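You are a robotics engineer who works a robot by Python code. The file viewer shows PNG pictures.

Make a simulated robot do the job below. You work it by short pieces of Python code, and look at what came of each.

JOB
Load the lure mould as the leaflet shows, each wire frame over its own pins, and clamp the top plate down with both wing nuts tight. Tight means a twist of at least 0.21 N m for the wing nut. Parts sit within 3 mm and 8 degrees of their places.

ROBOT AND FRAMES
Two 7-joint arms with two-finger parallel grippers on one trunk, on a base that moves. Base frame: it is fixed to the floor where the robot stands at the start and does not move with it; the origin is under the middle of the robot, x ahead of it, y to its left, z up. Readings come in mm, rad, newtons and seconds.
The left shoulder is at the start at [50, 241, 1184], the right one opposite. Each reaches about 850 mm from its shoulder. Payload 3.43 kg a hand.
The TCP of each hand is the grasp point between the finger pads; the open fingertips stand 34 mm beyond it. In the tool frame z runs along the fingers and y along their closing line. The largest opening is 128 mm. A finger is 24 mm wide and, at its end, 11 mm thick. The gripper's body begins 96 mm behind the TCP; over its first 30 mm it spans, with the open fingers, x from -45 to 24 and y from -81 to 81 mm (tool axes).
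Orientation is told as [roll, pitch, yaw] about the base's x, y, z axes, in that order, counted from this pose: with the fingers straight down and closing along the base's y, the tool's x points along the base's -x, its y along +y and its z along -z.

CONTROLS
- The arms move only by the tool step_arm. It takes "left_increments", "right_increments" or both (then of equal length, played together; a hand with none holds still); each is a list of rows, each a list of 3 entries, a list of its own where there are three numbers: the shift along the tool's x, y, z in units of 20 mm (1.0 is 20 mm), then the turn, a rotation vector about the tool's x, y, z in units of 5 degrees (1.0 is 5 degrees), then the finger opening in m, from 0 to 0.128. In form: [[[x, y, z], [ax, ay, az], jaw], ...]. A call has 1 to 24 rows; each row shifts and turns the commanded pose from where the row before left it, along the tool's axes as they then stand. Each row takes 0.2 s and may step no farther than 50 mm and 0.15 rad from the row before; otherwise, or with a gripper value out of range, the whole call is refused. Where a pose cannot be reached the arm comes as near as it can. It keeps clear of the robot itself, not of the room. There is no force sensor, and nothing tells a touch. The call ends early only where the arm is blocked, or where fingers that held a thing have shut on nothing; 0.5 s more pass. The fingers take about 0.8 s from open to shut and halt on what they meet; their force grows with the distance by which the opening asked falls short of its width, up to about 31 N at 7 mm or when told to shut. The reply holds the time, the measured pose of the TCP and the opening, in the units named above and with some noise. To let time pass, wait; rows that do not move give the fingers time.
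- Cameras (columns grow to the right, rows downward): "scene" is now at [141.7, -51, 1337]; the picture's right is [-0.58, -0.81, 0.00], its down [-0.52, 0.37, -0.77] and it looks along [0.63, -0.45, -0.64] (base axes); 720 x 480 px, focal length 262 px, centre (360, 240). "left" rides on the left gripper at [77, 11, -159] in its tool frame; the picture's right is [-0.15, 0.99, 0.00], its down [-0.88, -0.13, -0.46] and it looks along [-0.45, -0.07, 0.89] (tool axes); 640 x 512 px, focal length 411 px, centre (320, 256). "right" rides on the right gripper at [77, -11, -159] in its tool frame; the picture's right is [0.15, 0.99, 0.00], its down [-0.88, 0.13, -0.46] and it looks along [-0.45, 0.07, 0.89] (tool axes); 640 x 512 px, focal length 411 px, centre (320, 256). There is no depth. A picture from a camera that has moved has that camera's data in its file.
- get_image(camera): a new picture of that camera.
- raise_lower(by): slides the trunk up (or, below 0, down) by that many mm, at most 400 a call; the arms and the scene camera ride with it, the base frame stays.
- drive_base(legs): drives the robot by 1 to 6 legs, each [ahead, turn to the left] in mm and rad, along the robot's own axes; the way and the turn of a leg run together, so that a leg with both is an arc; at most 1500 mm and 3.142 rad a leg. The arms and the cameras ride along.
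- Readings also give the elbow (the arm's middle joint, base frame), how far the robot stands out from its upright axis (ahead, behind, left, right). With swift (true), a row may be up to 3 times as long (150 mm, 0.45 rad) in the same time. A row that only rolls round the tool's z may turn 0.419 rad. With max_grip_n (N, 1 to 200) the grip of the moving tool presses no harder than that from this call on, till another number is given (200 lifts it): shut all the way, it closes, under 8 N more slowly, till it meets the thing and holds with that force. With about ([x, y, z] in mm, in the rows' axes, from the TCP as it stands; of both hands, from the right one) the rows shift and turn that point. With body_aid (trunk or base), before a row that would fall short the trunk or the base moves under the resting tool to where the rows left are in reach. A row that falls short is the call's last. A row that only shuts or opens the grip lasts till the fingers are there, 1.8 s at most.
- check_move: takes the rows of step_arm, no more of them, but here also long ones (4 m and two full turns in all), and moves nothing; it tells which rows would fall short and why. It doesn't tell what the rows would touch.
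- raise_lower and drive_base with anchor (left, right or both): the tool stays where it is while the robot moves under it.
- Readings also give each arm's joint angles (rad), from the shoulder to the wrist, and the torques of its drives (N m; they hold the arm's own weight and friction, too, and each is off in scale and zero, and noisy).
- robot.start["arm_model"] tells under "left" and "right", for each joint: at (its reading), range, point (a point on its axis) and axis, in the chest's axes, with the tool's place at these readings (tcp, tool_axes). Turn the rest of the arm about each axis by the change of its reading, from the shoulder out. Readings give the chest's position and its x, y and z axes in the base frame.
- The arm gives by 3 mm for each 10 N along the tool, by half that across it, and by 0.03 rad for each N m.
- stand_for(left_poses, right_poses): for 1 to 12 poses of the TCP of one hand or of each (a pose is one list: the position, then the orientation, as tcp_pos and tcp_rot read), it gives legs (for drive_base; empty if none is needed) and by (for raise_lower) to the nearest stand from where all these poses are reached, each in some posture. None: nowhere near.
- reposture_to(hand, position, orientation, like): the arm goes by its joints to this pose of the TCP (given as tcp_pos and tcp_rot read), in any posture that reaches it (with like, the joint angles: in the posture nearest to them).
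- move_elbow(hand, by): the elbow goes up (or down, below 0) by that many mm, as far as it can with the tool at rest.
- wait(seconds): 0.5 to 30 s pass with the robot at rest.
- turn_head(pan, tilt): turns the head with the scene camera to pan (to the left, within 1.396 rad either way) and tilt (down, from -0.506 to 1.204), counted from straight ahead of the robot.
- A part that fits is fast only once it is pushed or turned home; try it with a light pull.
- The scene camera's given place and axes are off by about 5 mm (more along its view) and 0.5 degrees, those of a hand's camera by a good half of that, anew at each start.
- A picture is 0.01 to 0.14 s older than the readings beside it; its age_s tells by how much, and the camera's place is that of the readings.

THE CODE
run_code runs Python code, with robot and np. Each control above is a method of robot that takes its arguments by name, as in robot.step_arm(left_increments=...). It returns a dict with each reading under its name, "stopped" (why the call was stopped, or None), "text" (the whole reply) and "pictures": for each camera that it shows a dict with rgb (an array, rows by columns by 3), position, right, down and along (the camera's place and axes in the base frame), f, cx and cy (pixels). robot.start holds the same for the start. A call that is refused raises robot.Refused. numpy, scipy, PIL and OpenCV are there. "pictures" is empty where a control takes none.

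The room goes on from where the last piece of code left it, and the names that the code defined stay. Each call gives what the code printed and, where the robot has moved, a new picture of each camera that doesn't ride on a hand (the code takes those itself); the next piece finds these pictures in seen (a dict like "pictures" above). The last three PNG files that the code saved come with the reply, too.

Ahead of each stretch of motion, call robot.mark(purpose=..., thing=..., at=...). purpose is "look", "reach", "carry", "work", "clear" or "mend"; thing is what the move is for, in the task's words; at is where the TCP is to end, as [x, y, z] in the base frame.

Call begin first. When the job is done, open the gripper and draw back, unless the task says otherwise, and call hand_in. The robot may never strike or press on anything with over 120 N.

Request:
begin()

```text
The code runs in /workdir/runs/start0.
clock: 0.0
left_tcp_pos: [305.7, -18.0, 1079.7]
left_tcp_rot: [-0.003, 0.001, 0.003]
left_opening: 128.0
left_joint angles: [1.927, 0.19, -1.457, 1.904, -1.182, 1.62, -1.396]
left_joint torques: [10.37, 0.67, 5.92, -1.89, -0.04, -0.1, -0.02]
left_elbow: [336.8, 280.5, 1292.8]
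right_tcp_pos: [317.9, -395.5, 1167.2]
right_tcp_rot: [-0.002, -0.001, 0.0]
right_opening: 128.2
right_joint angles: [-0.051, 1.906, 0.581, 1.932, -1.044, 1.908, -2.58]
right_joint torques: [5.91, 9.26, 4.78, -2.18, -0.02, -0.01, -0.02]
right_elbow: [72.8, -527.8, 1295.3]
trunk travel left (down, up): [-355.0, 46.0]
robot x, y, heading: [-0.1, 2.2, -0.002]
stands out: [401.0, 280.0, 335.0, 600.0]
chest position: [0.1, -0.1, 1183.1]
chest axes: [[1.0, 0.0, 0.0], [0.0, 1.0, 0.0], [0.0, 0.0, 1.0]]
head pan, tilt: [-0.618, 0.691]
at 0 s; pictures: scene
```

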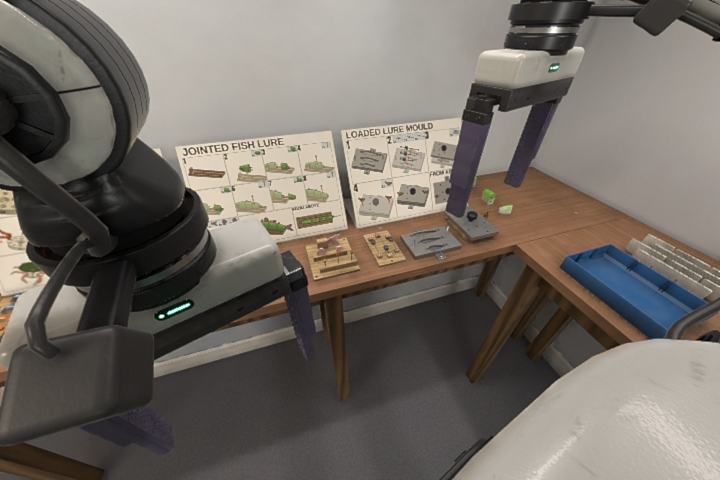

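```python
from PIL import Image
import json
print(robot.start.keys())
print(robot.start['text'])
print(robot.start['arm_model'])
def save(p,name,scale=1,crop=None):
    im=Image.fromarray(p['rgb'] if isinstance(p,dict) else p)
    if crop: im=im.crop(crop)
    if scale!=1: im=im.resize((int(im.width*scale),int(im.height*scale)),Image.LANCZOS)
    im.save(name)
S0=robot.get_image(camera='scene')
print(S0.keys())
s0=S0['pictures']['scene']
print({k:v for k,v in s0.items() if k!='rgb'})
save(s0,'s0.png',5,(290,105,530,290))
l0=robot.get_image(camera='left')['pictures']['left']; r0=robot.get_image(camera='right')['pictures']['right']
save(l0,'l0.png',1.5);save(r0,'r0.png',1.5)
```

```text
dict_keys(['stopped', 'text', 'clock', 'left_tcp_pos', 'left_tcp_rot', 'left_opening', 'left_joint angles', 'left_joint torques', 'left_elbow', 'right_tcp_pos', 'right_tcp_rot', 'right_opening', 'right_joint angles', 'right_joint torques', 'right_elbow', 'trunk travel left (down, up)', 'robot x, y, heading', 'stands out', 'chest position', 'chest axes', 'head pan, tilt', 'pictures', 'arm_model'])
clock: 0.0
left_tcp_pos: [305.7, -18.0, 1079.7]
left_tcp_rot: [-0.003, 0.001, 0.003]
left_opening: 128.0
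left_joint angles: [1.927, 0.19, -1.457, 1.904, -1.182, 1.62, -1.396]
left_joint torques: [10.37, 0.67, 5.92, -1.89, -0.04, -0.1, -0.02]
left_elbow: [336.8, 280.5, 1292.8]
right_tcp_pos: [317.9, -395.5, 1167.2]
right_tcp_rot: [-0.002, -0.001, 0.0]
right_opening: 128.2
right_joint angles: [-0.051, 1.906, 0.581, 1.932, -1.044, 1.908, -2.58]
right_joint torques: [5.91, 9.26, 4.78, -2.18, -0.02, -0.01, -0.02]
right_elbow: [72.8, -527.8, 1295.3]
trunk travel left (down, up): [-355.0, 46.0]
robot x, y, heading: [-0.1, 2.2, -0.002]
stands out: [401.0, 280.0, 335.0, 600.0]
chest position: [0.1, -0.1, 1183.1]
chest axes: [[1.0, 0.0, 0.0], [0.0, 1.0, 0.0], [0.0, 0.0, 1.0]]
head pan, tilt: [-0.618, 0.691]
{'left': {'at': [1.92719, 0.19094, -1.45665, 1.9045, -1.18089, 1.62054, -1.39574], 'range': [[-1.15192, 2.96706], [-0.40143, 2.56563], [-2.56563, 2.56563], [0.03491, 2.51327], [-2.86234, 2.86234], [-2.00713, 2.00713], [-3.00197, 3.00197]], 'point': [[50.0, 176.7, 0.0], [50.0, 241.1, 0.0], [135.6, 258.8, 31.9], [338.0, 280.5, 109.6], [339.8, 183.2, 122.1], [304.7, -17.5, 132.5], [304.7, -17.5, 77.5]], 'axis': [[0.0, -1.0, 0.0], [-0.3488, 0.0, 0.9372], [-0.9202, -0.1897, -0.3425], [0.3668, -0.1118, -0.9235], [0.172, 0.9838, -0.0508], [0.9851, -0.1722, 0.0005], [-0.0003, 0.0012, 1.0]], 'slides': [False, False, False, False, False, False, False], 'tcp': [304.8, -17.8, -103.5], 'tool_axes': [[-1.0, -0.002, -0.0003], [-0.002, 1.0, -0.0012], [0.0003, -0.0012, -1.0]]}, 'right': {'at': [-0.05044, 1.9059, 0.58189, 1.93278, -1.04371, 1.90747, -2.58029], 'range': [[-1.15192, 2.96706], [-0.40143, 2.56563], [-2.56563, 2.56563], [0.03491, 2.51327], [-2.86234, 2.86234], [-2.00713, 2.00713], [-3.00197, 3.00197]], 'point': [[50.0, -176.8, 0.0], [50.0, -241.2, 0.0], [51.5, -329.0, 30.5], [72.3, -530.3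, 111.4], [155.4, -498.3, 152.5], [318.4, -395.6, 219.6], [318.4, -395.7, 164.6]], 'axis': [[0.0, -1.0, 0.0], [-0.9987, 0.0, 0.0503], [0.0166, -0.9444, 0.3285], [-0.5092, 0.2748, 0.8156], [0.7989, 0.5034, 0.3292], [-0.5328, 0.8462, -0.001], [-0.0006, -0.0015, -1.0]], 'slides': [False, False, False, False, False, False, False], 'tcp': [318.3, -396.0, -16.4], 'tool_axes': [[-1.0, -0.0006, 0.0006], [-0.0006, 1.0, -0.0015], [-0.0006, -0.0015, -1.0]]}}
dict_keys(['stopped', 'text', 'taken', 'pictures'])
{'position': array([ 141.7,  -51. , 1337. ]), 'right': array([-0.5795, -0.815 ,  0.    ]), 'down': array([-0.5192,  0.3691, -0.7708]), 'along': array([ 0.6282, -0.4467, -0.637 ]), 'f': 261.7, 'cx': 360.0, 'cy': 240.0, 'age_s': 0.089}
at 0 s; pictures: s0.png, l0.png, r0.png
```

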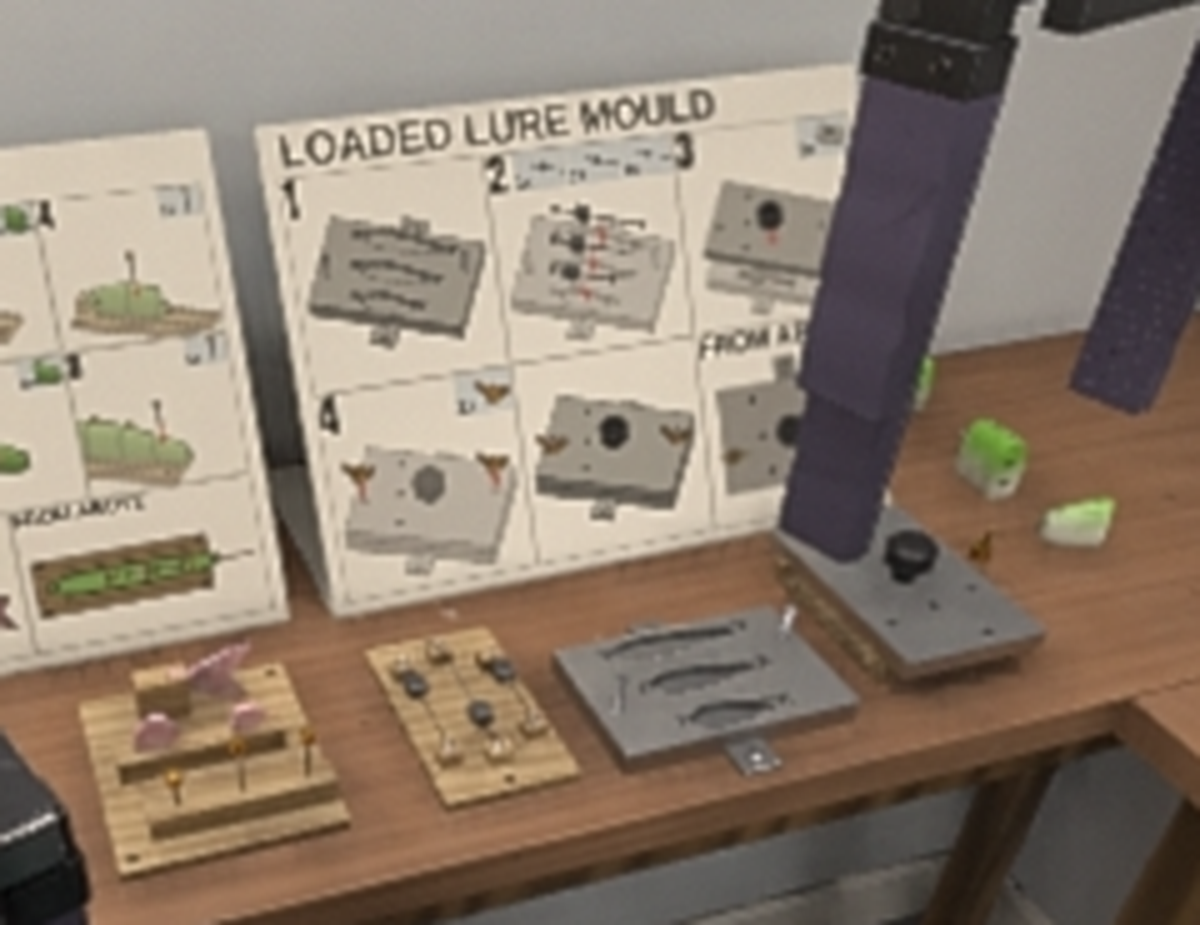

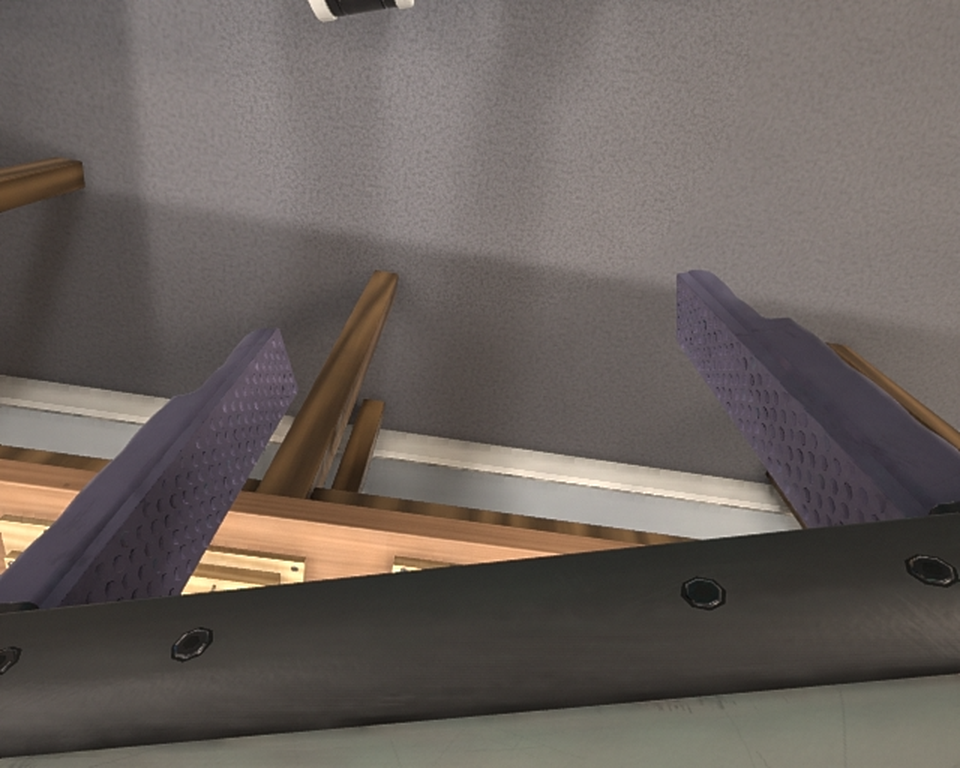

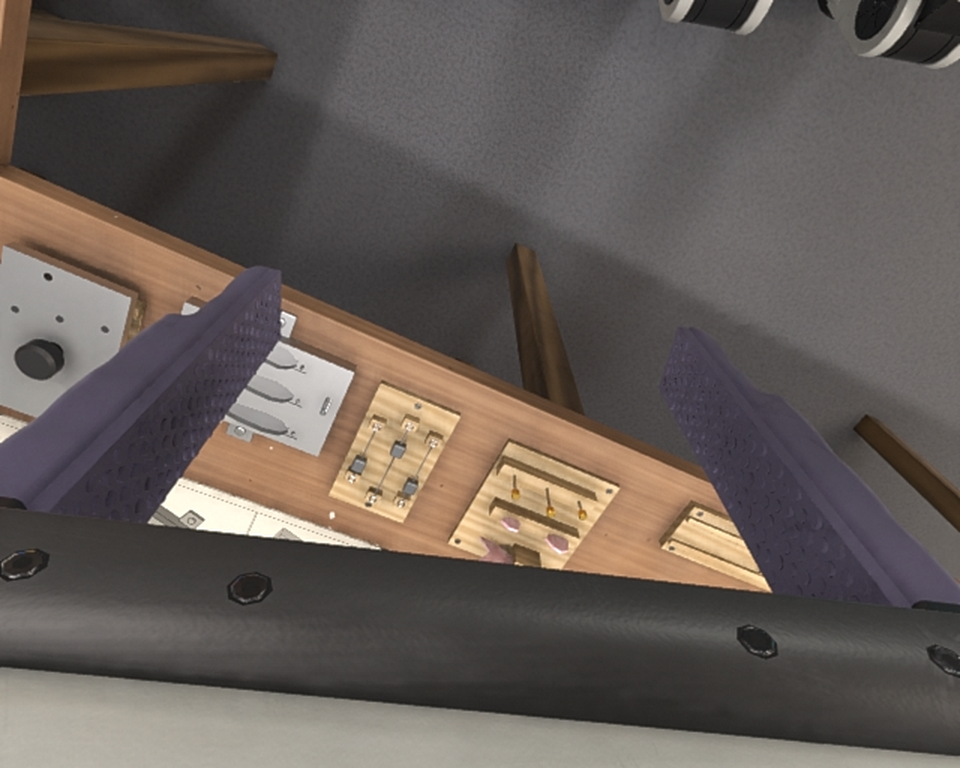

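```python
def ray(p,u,v):
    d=np.array(p['along'])+np.array(p['right'])*(u-p['cx'])/p['f']+np.array(p['down'])*(v-p['cy'])/p['f']
    return np.array(p['position'],float),d/np.linalg.norm(d)
def onz(p,u,v,z):
    o,d=ray(p,u,v); return o+d*(z-o[2])/d[2]
def proj(p,X):
    d=np.array(X,float)-p['position']; z=d@p['along']
    return np.array([p['cx']+p['f']*(d@p['right'])/z,p['cy']+p['f']*(d@p['down'])/z]).T
def tri(obs):
    A=np.zeros((3,3));b=np.zeros(3)
    for p,u,v in obs:
        o,d=ray(p,u,v);M=np.eye(3)-np.outer(d,d);A+=M;b+=M@o
    X=np.linalg.solve(A,b)
    return X,[np.round(proj(p,X)-[u,v],1) for p,u,v in obs]
np.set_printoptions(precision=3,suppress=True)
print({k:v for k,v in r0.items() if k!='rgb'})
sc=lambda x,y:(s0,290+x/5,105+y/5)
rc=lambda x,y:(r0,x/1.5,y/1.5)
for n,a,b in [('board NL',(448,806),(462,413)),('board NR',(578,773),(383,382)),('board FL',(365,650),(404,522)),('board FR',(487,627),(328,495)),('mould NL',(625,760),(354,372)),('mould FL',(555,652),(318,456)),('knob',(910,547),(38,360)),('plate NL',(905,668),(132,297)),('plate NR',(1044,628),(4,246))]:
    print(n,tri([sc(*a),rc(*b)]))
save(r0,'r0.png',4,(0,130,320,380))
save(s0,'s0.png',2)
```

```text
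{'position': array([ 241.4, -406.6, 1327.7]), 'right': array([-0.146,  0.989, -0.001]), 'down': array([0.881, 0.131, 0.455]), 'along': array([ 0.45 ,  0.066, -0.89 ]), 'f': 411.0, 'cx': 320.0, 'cy': 256.0, 'age_s': 0.092}
board NL (array([ 519.955, -382.62 ,  834.423]), [array([-0.7, -0.8]), array([-0.2, -1.9])])
board NR (array([ 498.083, -456.817,  835.015]), [array([-0.8, -0.8]), array([-0.2, -2.2])])
board FL (array([ 652.171, -423.544,  837.358]), [array([-0.5, -0.7]), array([-0.1, -1.6])])
board FR (array([ 628.603, -500.551,  836.808]), [array([-0.7, -0.9]), array([-0.1, -2.4])])
mould NL (array([ 489.201, -482.602,  838.445]), [array([-1., -1.]), array([-0.3, -2.9])])
mould FL (array([ 577.198, -509.674,  846.001]), [array([-0.8, -1. ]), array([-0.1, -2.8])])
knob (array([ 493.457, -724.048,  883.059]), [array([-0.7, -0.6]), array([-0.4, -2.3])])
plate NL (array([ 442.077, -662.503,  850.132]), [array([-1.1, -0.8]), array([-0.6, -3. ])])
plate NR (array([ 411.013, -750.014,  859.645]), [array([-1. , -0.6]), array([-0.9, -2.8])])
at 0 s; pictures: r0.png, s0.png
```

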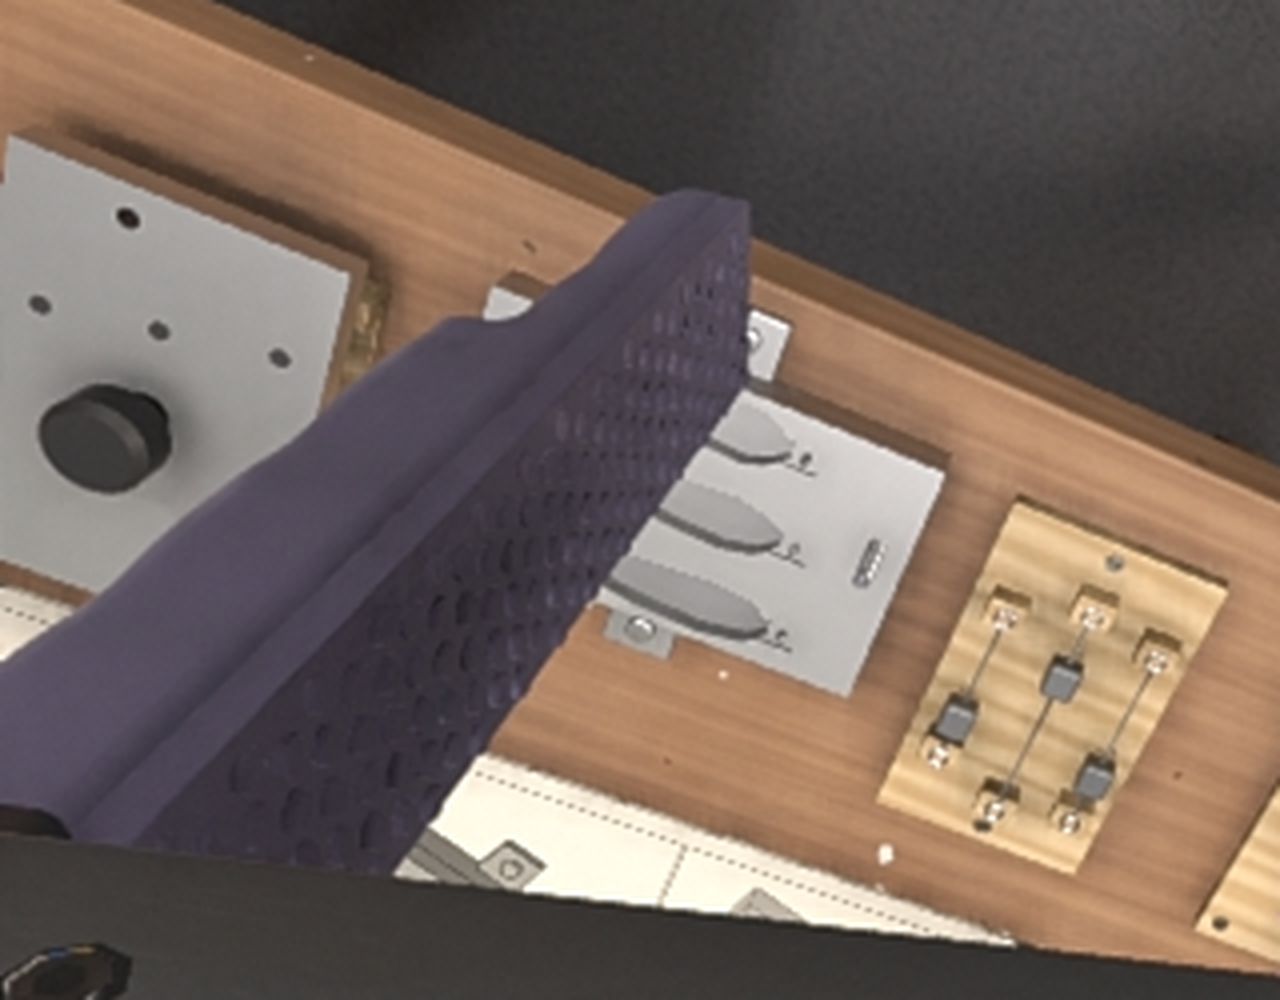

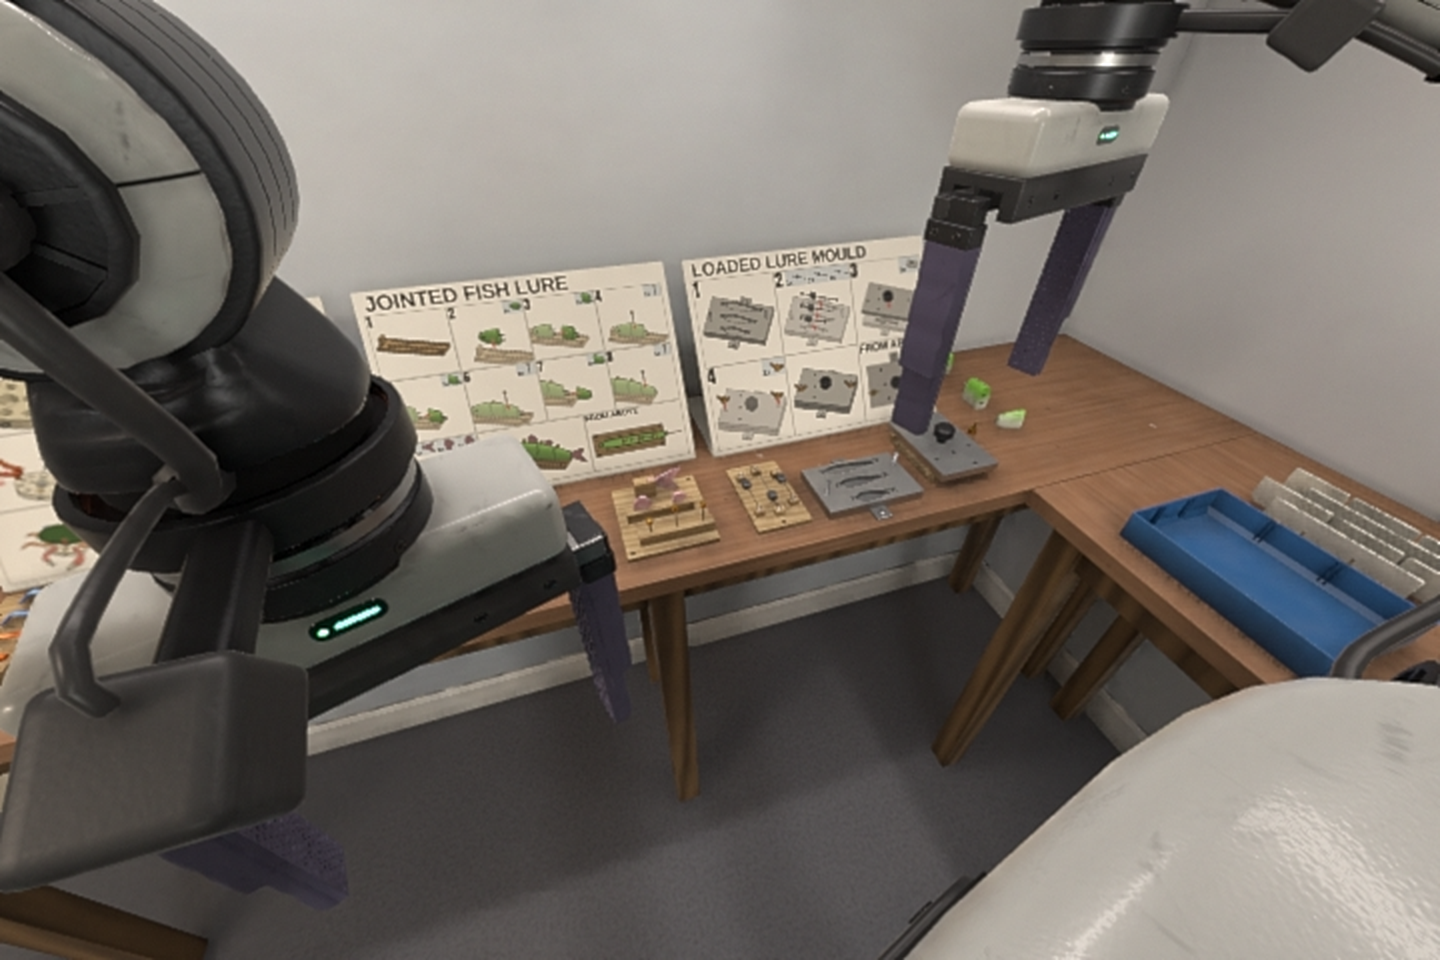

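```python
th=np.radians(-17); U=np.array([np.cos(th),np.sin(th),0]);V=np.array([-np.sin(th),np.cos(th),0])
for n,(u,v) in dict(corner=(1030,490),edgeL=(625,592),side1=(1262,682),nut=(973,432),leafL=(712,457),leafR=(890,425),back=(1063,335),green=(1010,422),green2=(976,400)).items():
    X=onz(s0,u/2,v/2,828);print(n,X,X@U,X@V)
for n,(u,v) in dict(leg1=(688,798),leg2=(945,763)).items():
    X=onz(s0,u/2,v/2,0);print(n,X,X@U,X@V)
for n,(u,v) in dict(wheel=(715,30),wheel2=(915,65)).items():
    X=onz(r0,u/1.5,v/1.5,50);print(n,X,X@U,X@V)
def avg(cam,n=6):
    ps=[robot.get_image(camera=cam)['pictures'][cam] for i in range(n)]
    p=dict(ps[-1]); p['rgb']=np.mean([q['rgb'].astype(float) for q in ps],0).round().astype(np.uint8)
    for k in ['position','right','down','along']: p[k]=np.mean([q[k] for q in ps],0)
    return p
s0a=avg('scene',10)
save(s0a,'s0.png',10,(338,115,468,230))
def P(u,v,z): return list(u*U+v*V+np.array([0,0,z]))
poses=[P(680,-253,880)+[0,0,th],P(655,-390,880)+[0,0,th+1.57],P(655,-390,880)+[0,0,th-1.57],P(683,-548,900)+[0,0,th],P(720,-640,870)+[0,0,th]]
print(robot.stand_for(right_poses=poses))
```

```text
corner [ 356.517 -771.363  828.   ] 566.4637816094421 -633.4225285816257
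edgeL [ 536.669 -190.504  828.   ] 568.9166335033453 -25.27286839933608
side1 [  47.865 -676.417  828.   ] 243.53895043589955 -632.8663054624682
nut [ 497.352 -837.002  828.   ] 720.3359468436712 -655.0169812198766
leafL [ 698.589 -431.16   828.   ] 794.1226238523066 -208.0730331401382
leafR [ 594.431 -737.778  828.   ] 784.1624398379001 -531.7459186366358
back [  613.211 -1352.821   828.   ] 981.9429838712057 -1114.4241392657793
green [ 478.199 -917.66   828.   ] 725.6016028831442 -737.7512348182235
green2 [ 557.498 -935.049  828.   ] 806.5202687820879 -731.1952725285904
leg1 [ 562.865 -259.803    0.   ] 614.2296369411607 -83.88470796970613
leg2 [ 266.49  -809.074    0.   ] 491.396388845904 -695.8073514054225
wheel [118.096   1.766  50.   ] 112.41919085662485 36.216858682041
wheel2 [118.137 383.517  50.   ] 0.8454485504134877 401.2991260955203
{'stopped': None, 'text': 'legs: [[0.0, -0.983], [270.4, 0.0], [0.0, 0.983]]\nby: 0.0', 'legs': [[0.0, -0.983], [270.4, 0.0], [0.0, 0.983]], 'by': 0.0, 'pictures': {}}
at 0 s; pictures: scene, s0.png
```

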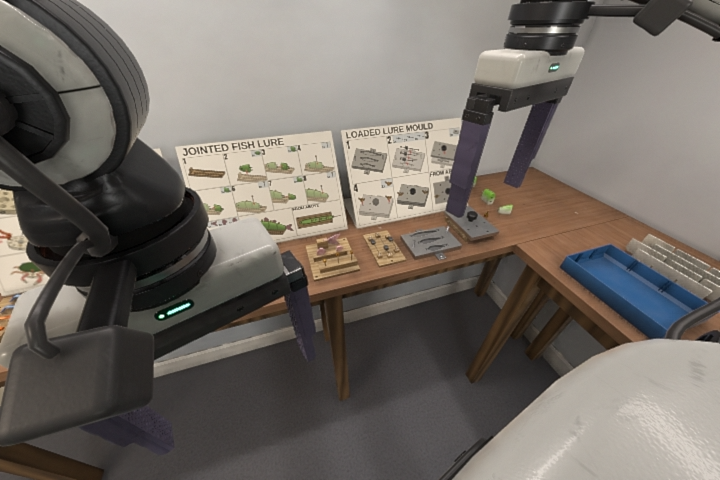

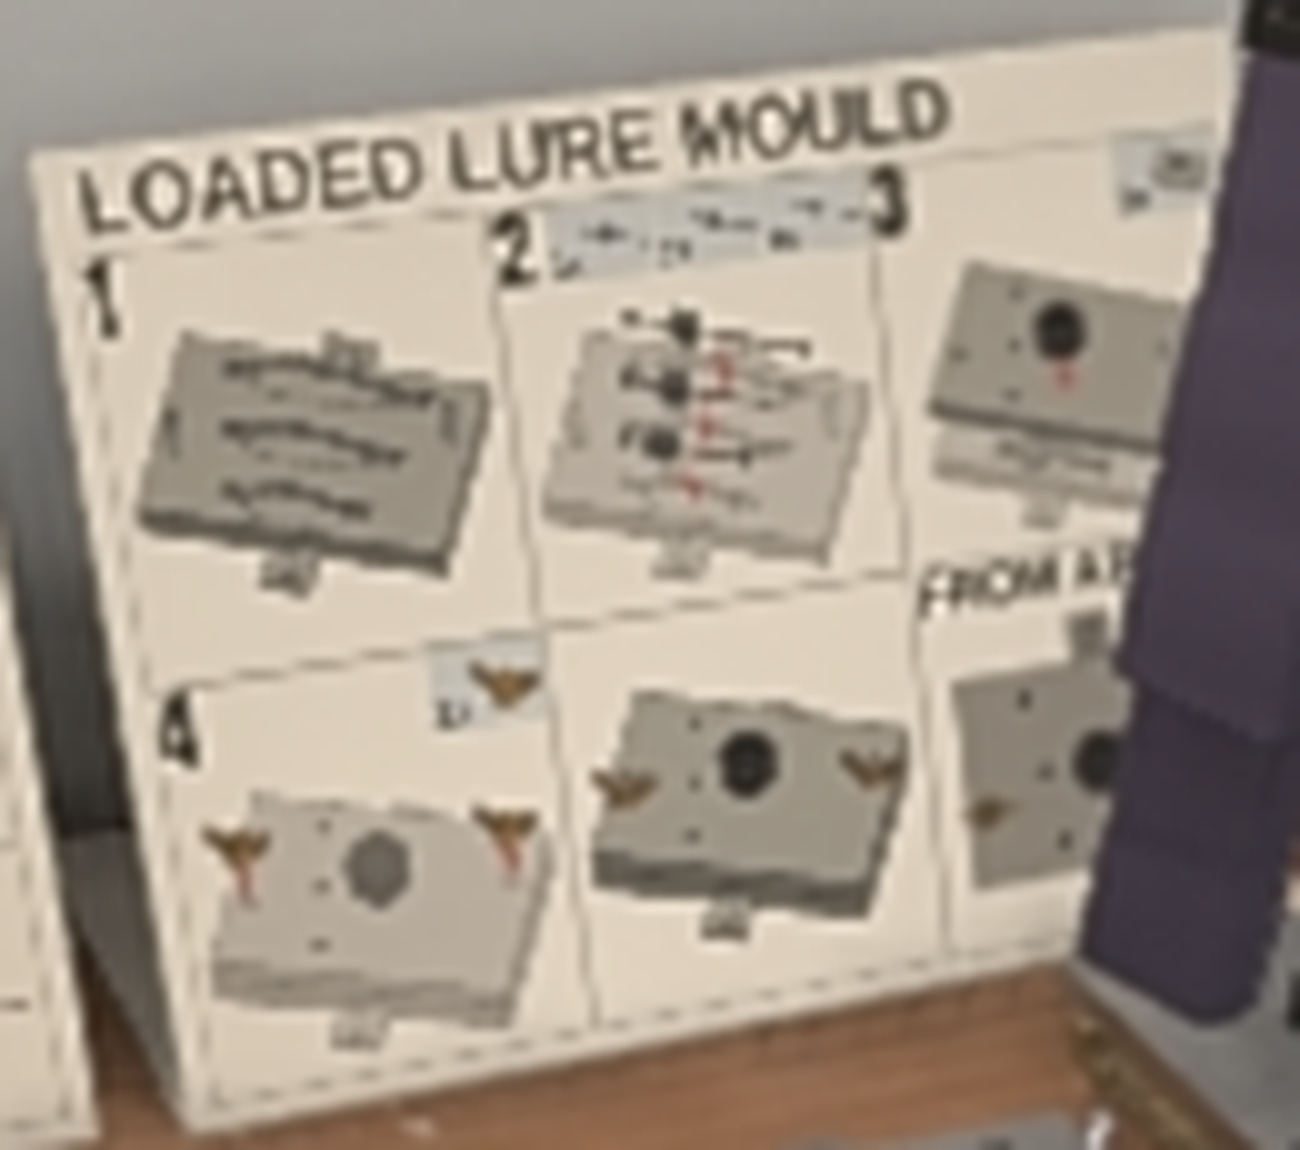

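```python
o,d=ray(s0,341.5,130); t=(-208-o@V)/(d@V); X=o+t*d; print('leaflet top',X@U,X[2])
tgt=np.array(P(250,-240,0)); hd=np.arctan2(tgt[1],tgt[0]); L=np.linalg.norm(tgt); hf=np.radians(-25)
print(tgt,hd,L)
c,s=np.cos(hf),np.sin(hf)
robot.mark(purpose='reach',thing='wire frames',at=[float(tgt[0]+c*306+s*18),float(tgt[1]+s*306-c*18),1080.])
R=robot.drive_base(legs=[[0,float(hd)],[float(L),0],[0,float(hf-hd)]])
print(R['text'])
l1=avg('left');r1=avg('right')
save(l1,'l1.png',2);save(r1,'r1.png',2)
```

```text
leaflet top 925.1788209461112 1096.3552055263767
[ 168.907 -302.606    0.   ] -1.0616988055499463 346.5544690232691
clock: 6.8
left_tcp_pos: [441.6, -439.6, 1079.4]
left_tcp_rot: [-0.002, 0.001, -0.414]
left_opening: 128.0
left_joint angles: [1.927, 0.192, -1.456, 1.908, -1.182, 1.62, -1.395]
left_joint torques: [10.6, 0.54, 6.11, -2.55, -0.03, -0.02, -0.01]
left_elbow: [592.6, -179.8, 1293.2]
right_tcp_pos: [302.8, -792.2, 1167.1]
right_tcp_rot: [-0.002, 0.0, -0.414]
right_opening: 128.2
right_joint angles: [-0.052, 1.909, 0.581, 1.93, -1.044, 1.906, -2.581]
right_joint torques: [6.44, 8.81, 4.88, -1.92, -0.06, 0.02, 0.0]
right_elbow: [25.1, -812.5, 1293.2]
trunk travel left (down, up): [-355.0, 46.0]
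robot x, y, heading: [172.0, -298.5, -0.413]
stands out: [401.0, 280.0, 335.0, 600.0]
chest position: [170.4, -299.4, 1183.7]
chest axes: [[0.9151, -0.4033, 0.0001], [0.4033, 0.9151, 0.0002], [-0.0002, -0.0002, 1.0]]
head pan, tilt: [-0.618, 0.691]
at 7 s; pictures: scene, l1.png, r1.png
```

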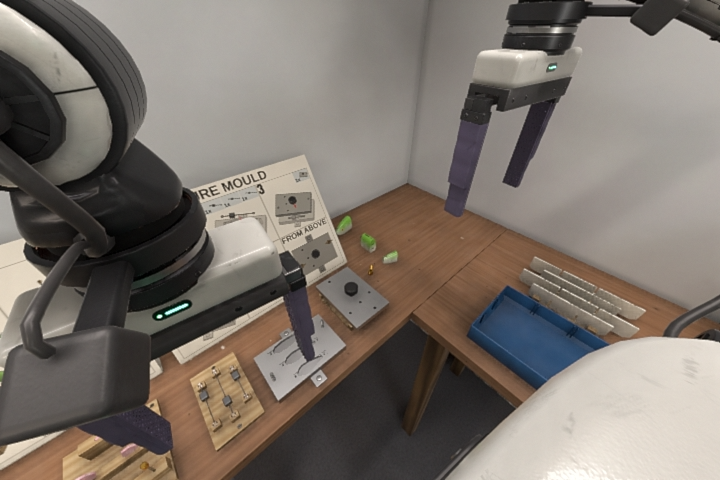

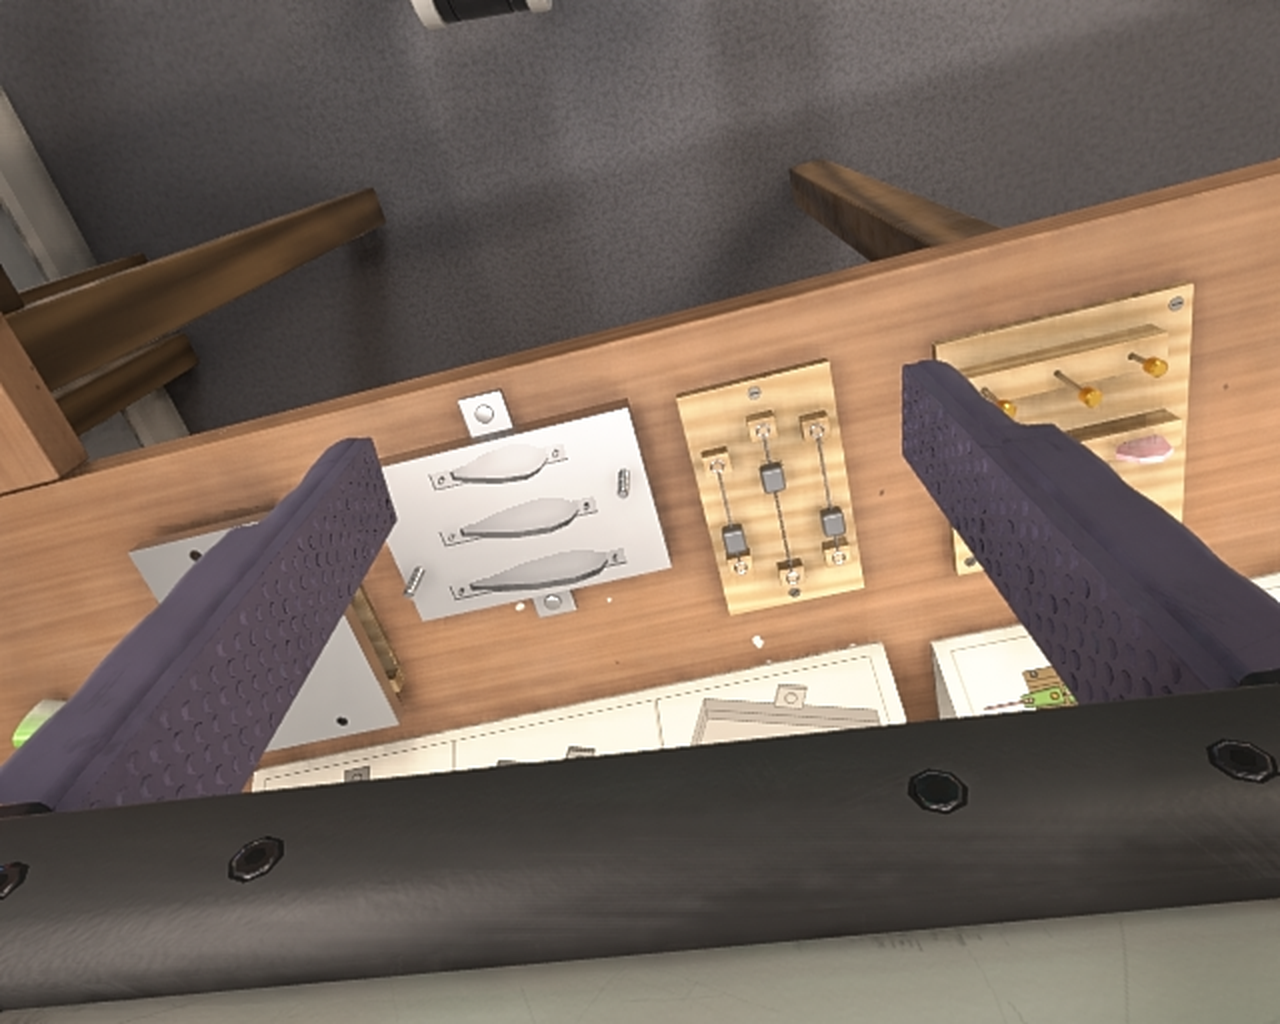

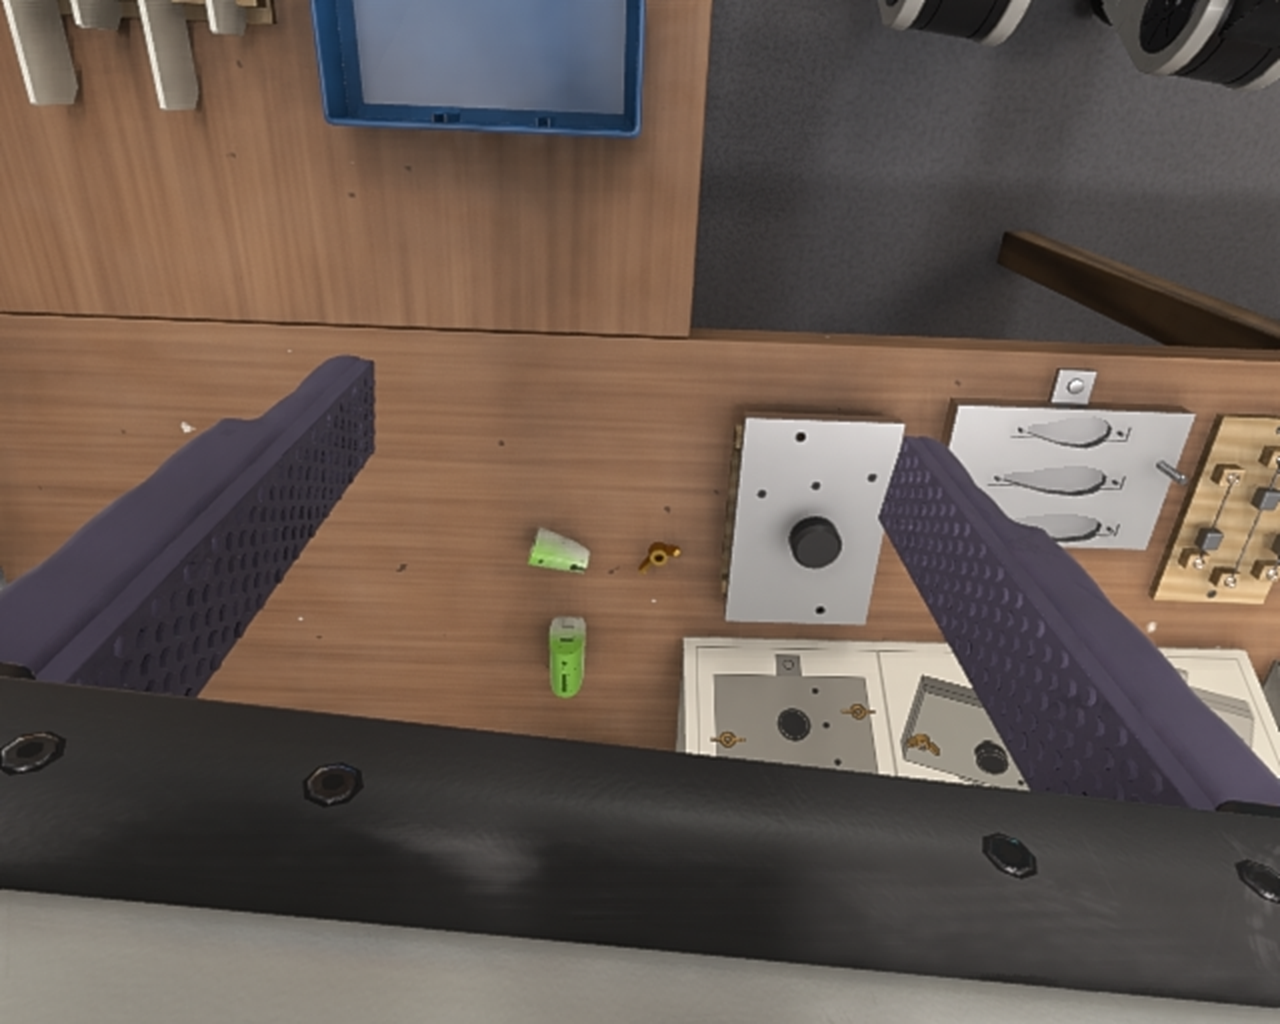

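```python
s1=avg('scene',10)
save(l1,'a.png',7,(180,185,345,320))
save(l1,'b.png',8,(325,170,445,315))
a=Image.fromarray(r1['rgb']).crop((305,255,355,305)).resize((700,700),Image.LANCZOS)
b=Image.fromarray(s1['rgb']).crop((350,250,390,290)).resize((700,700),Image.LANCZOS)
c=Image.new('RGB',(1400,700));c.paste(a,(0,0));c.paste(b,(700,0));c.save('c.png')
```

```text
at 7 s; pictures: a.png, b.png, c.png
```

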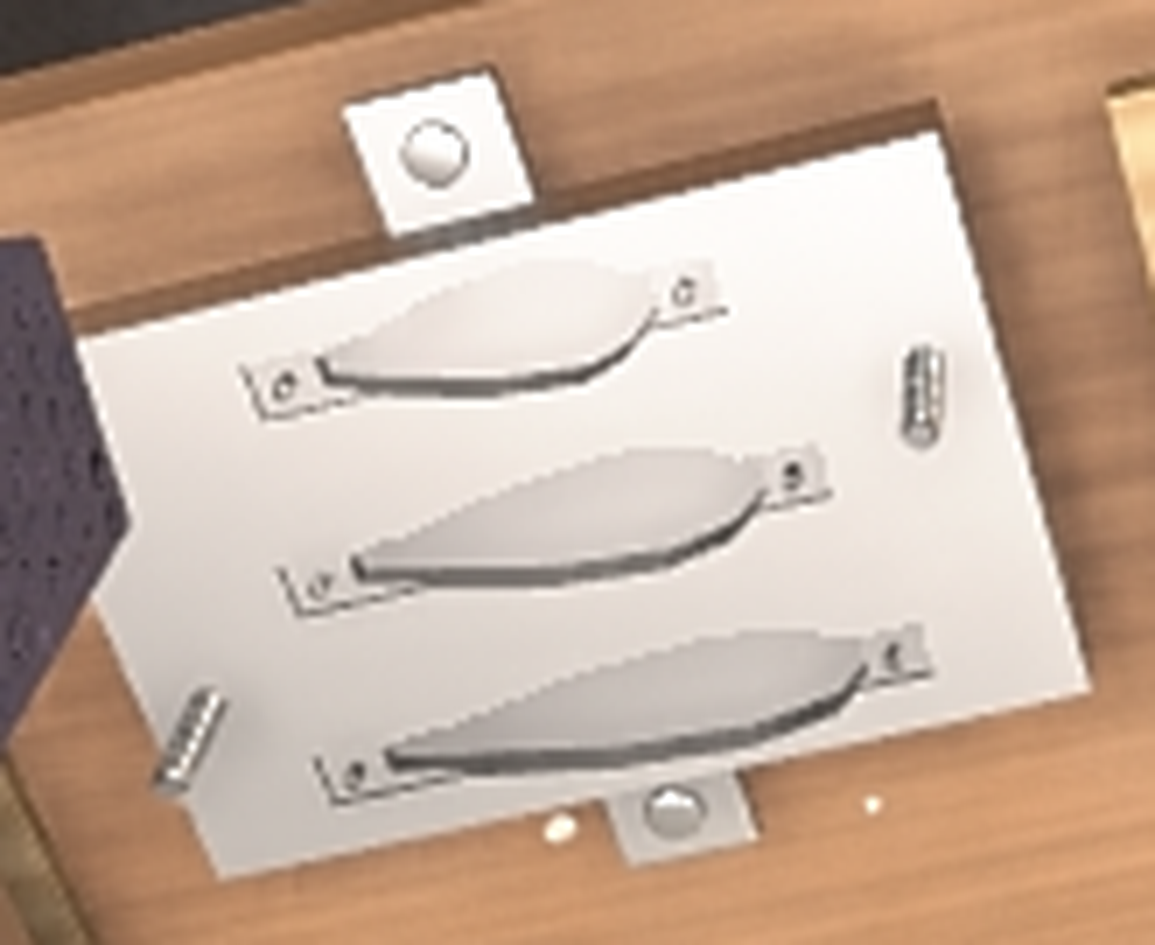

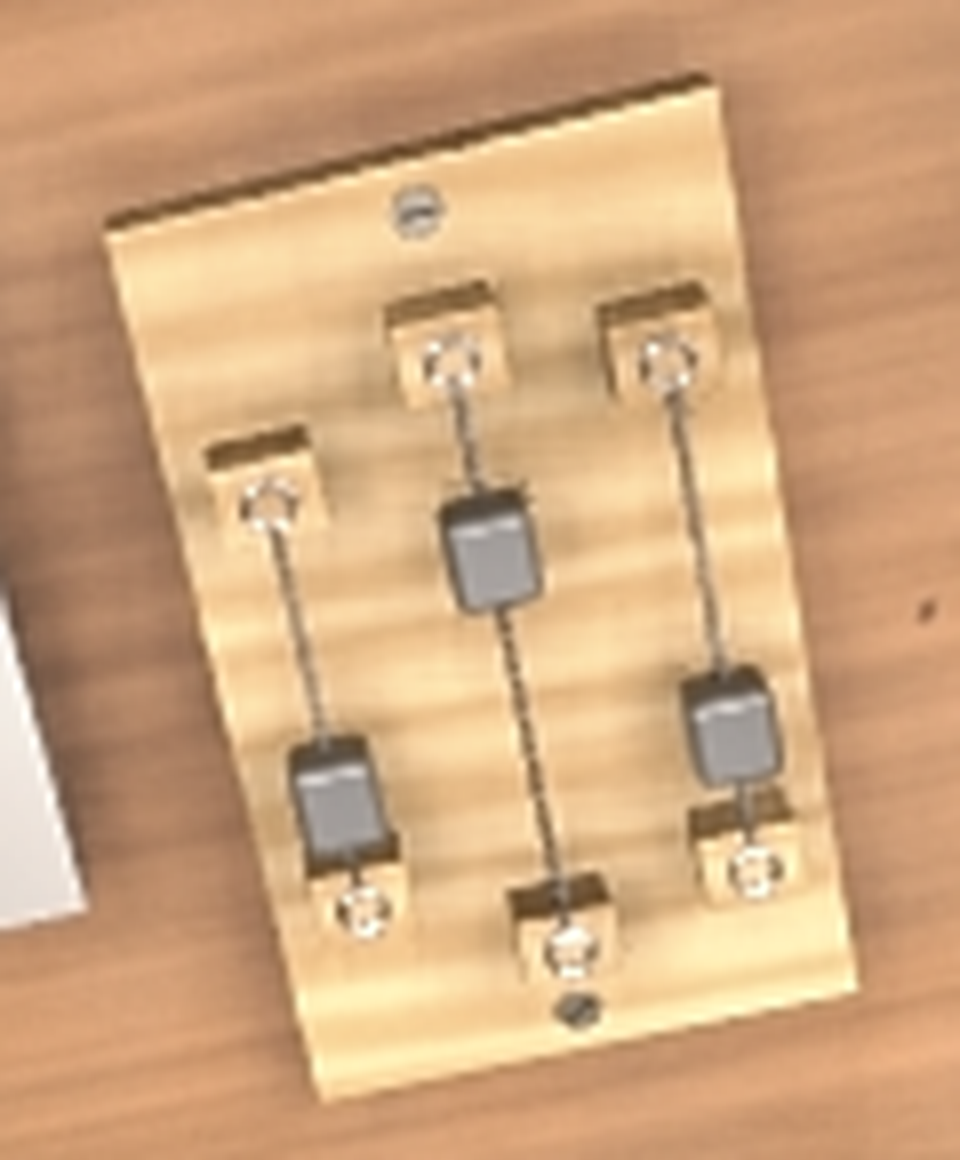

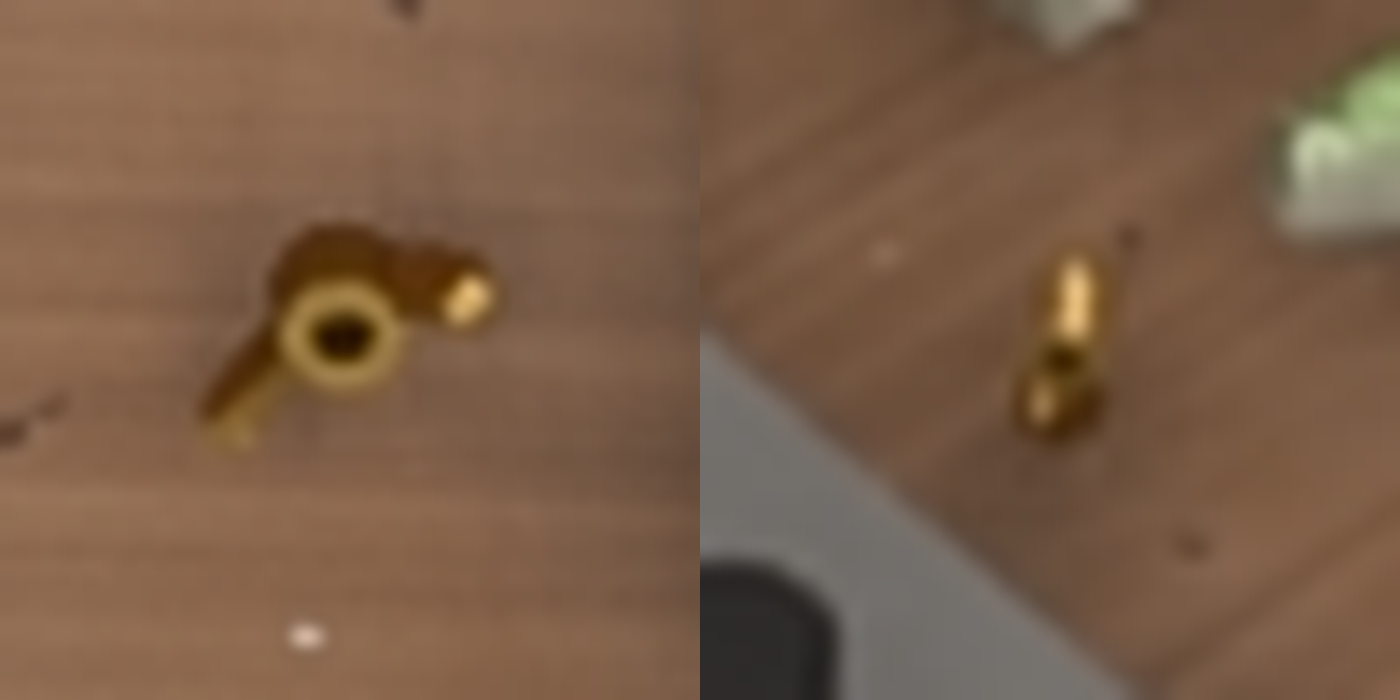

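```python
save(s1,'a.png',3,(0,130,480,480))
robot.mark(purpose='look',thing='second wing nut',at=[441.6,-439.6,1079.4])
R=robot.turn_head(pan=0.75,tilt=0.75)
s2=avg('scene')
save(s2,'b.png',2)
```

```text
at 9 s; pictures: scene, a.png, b.png
```

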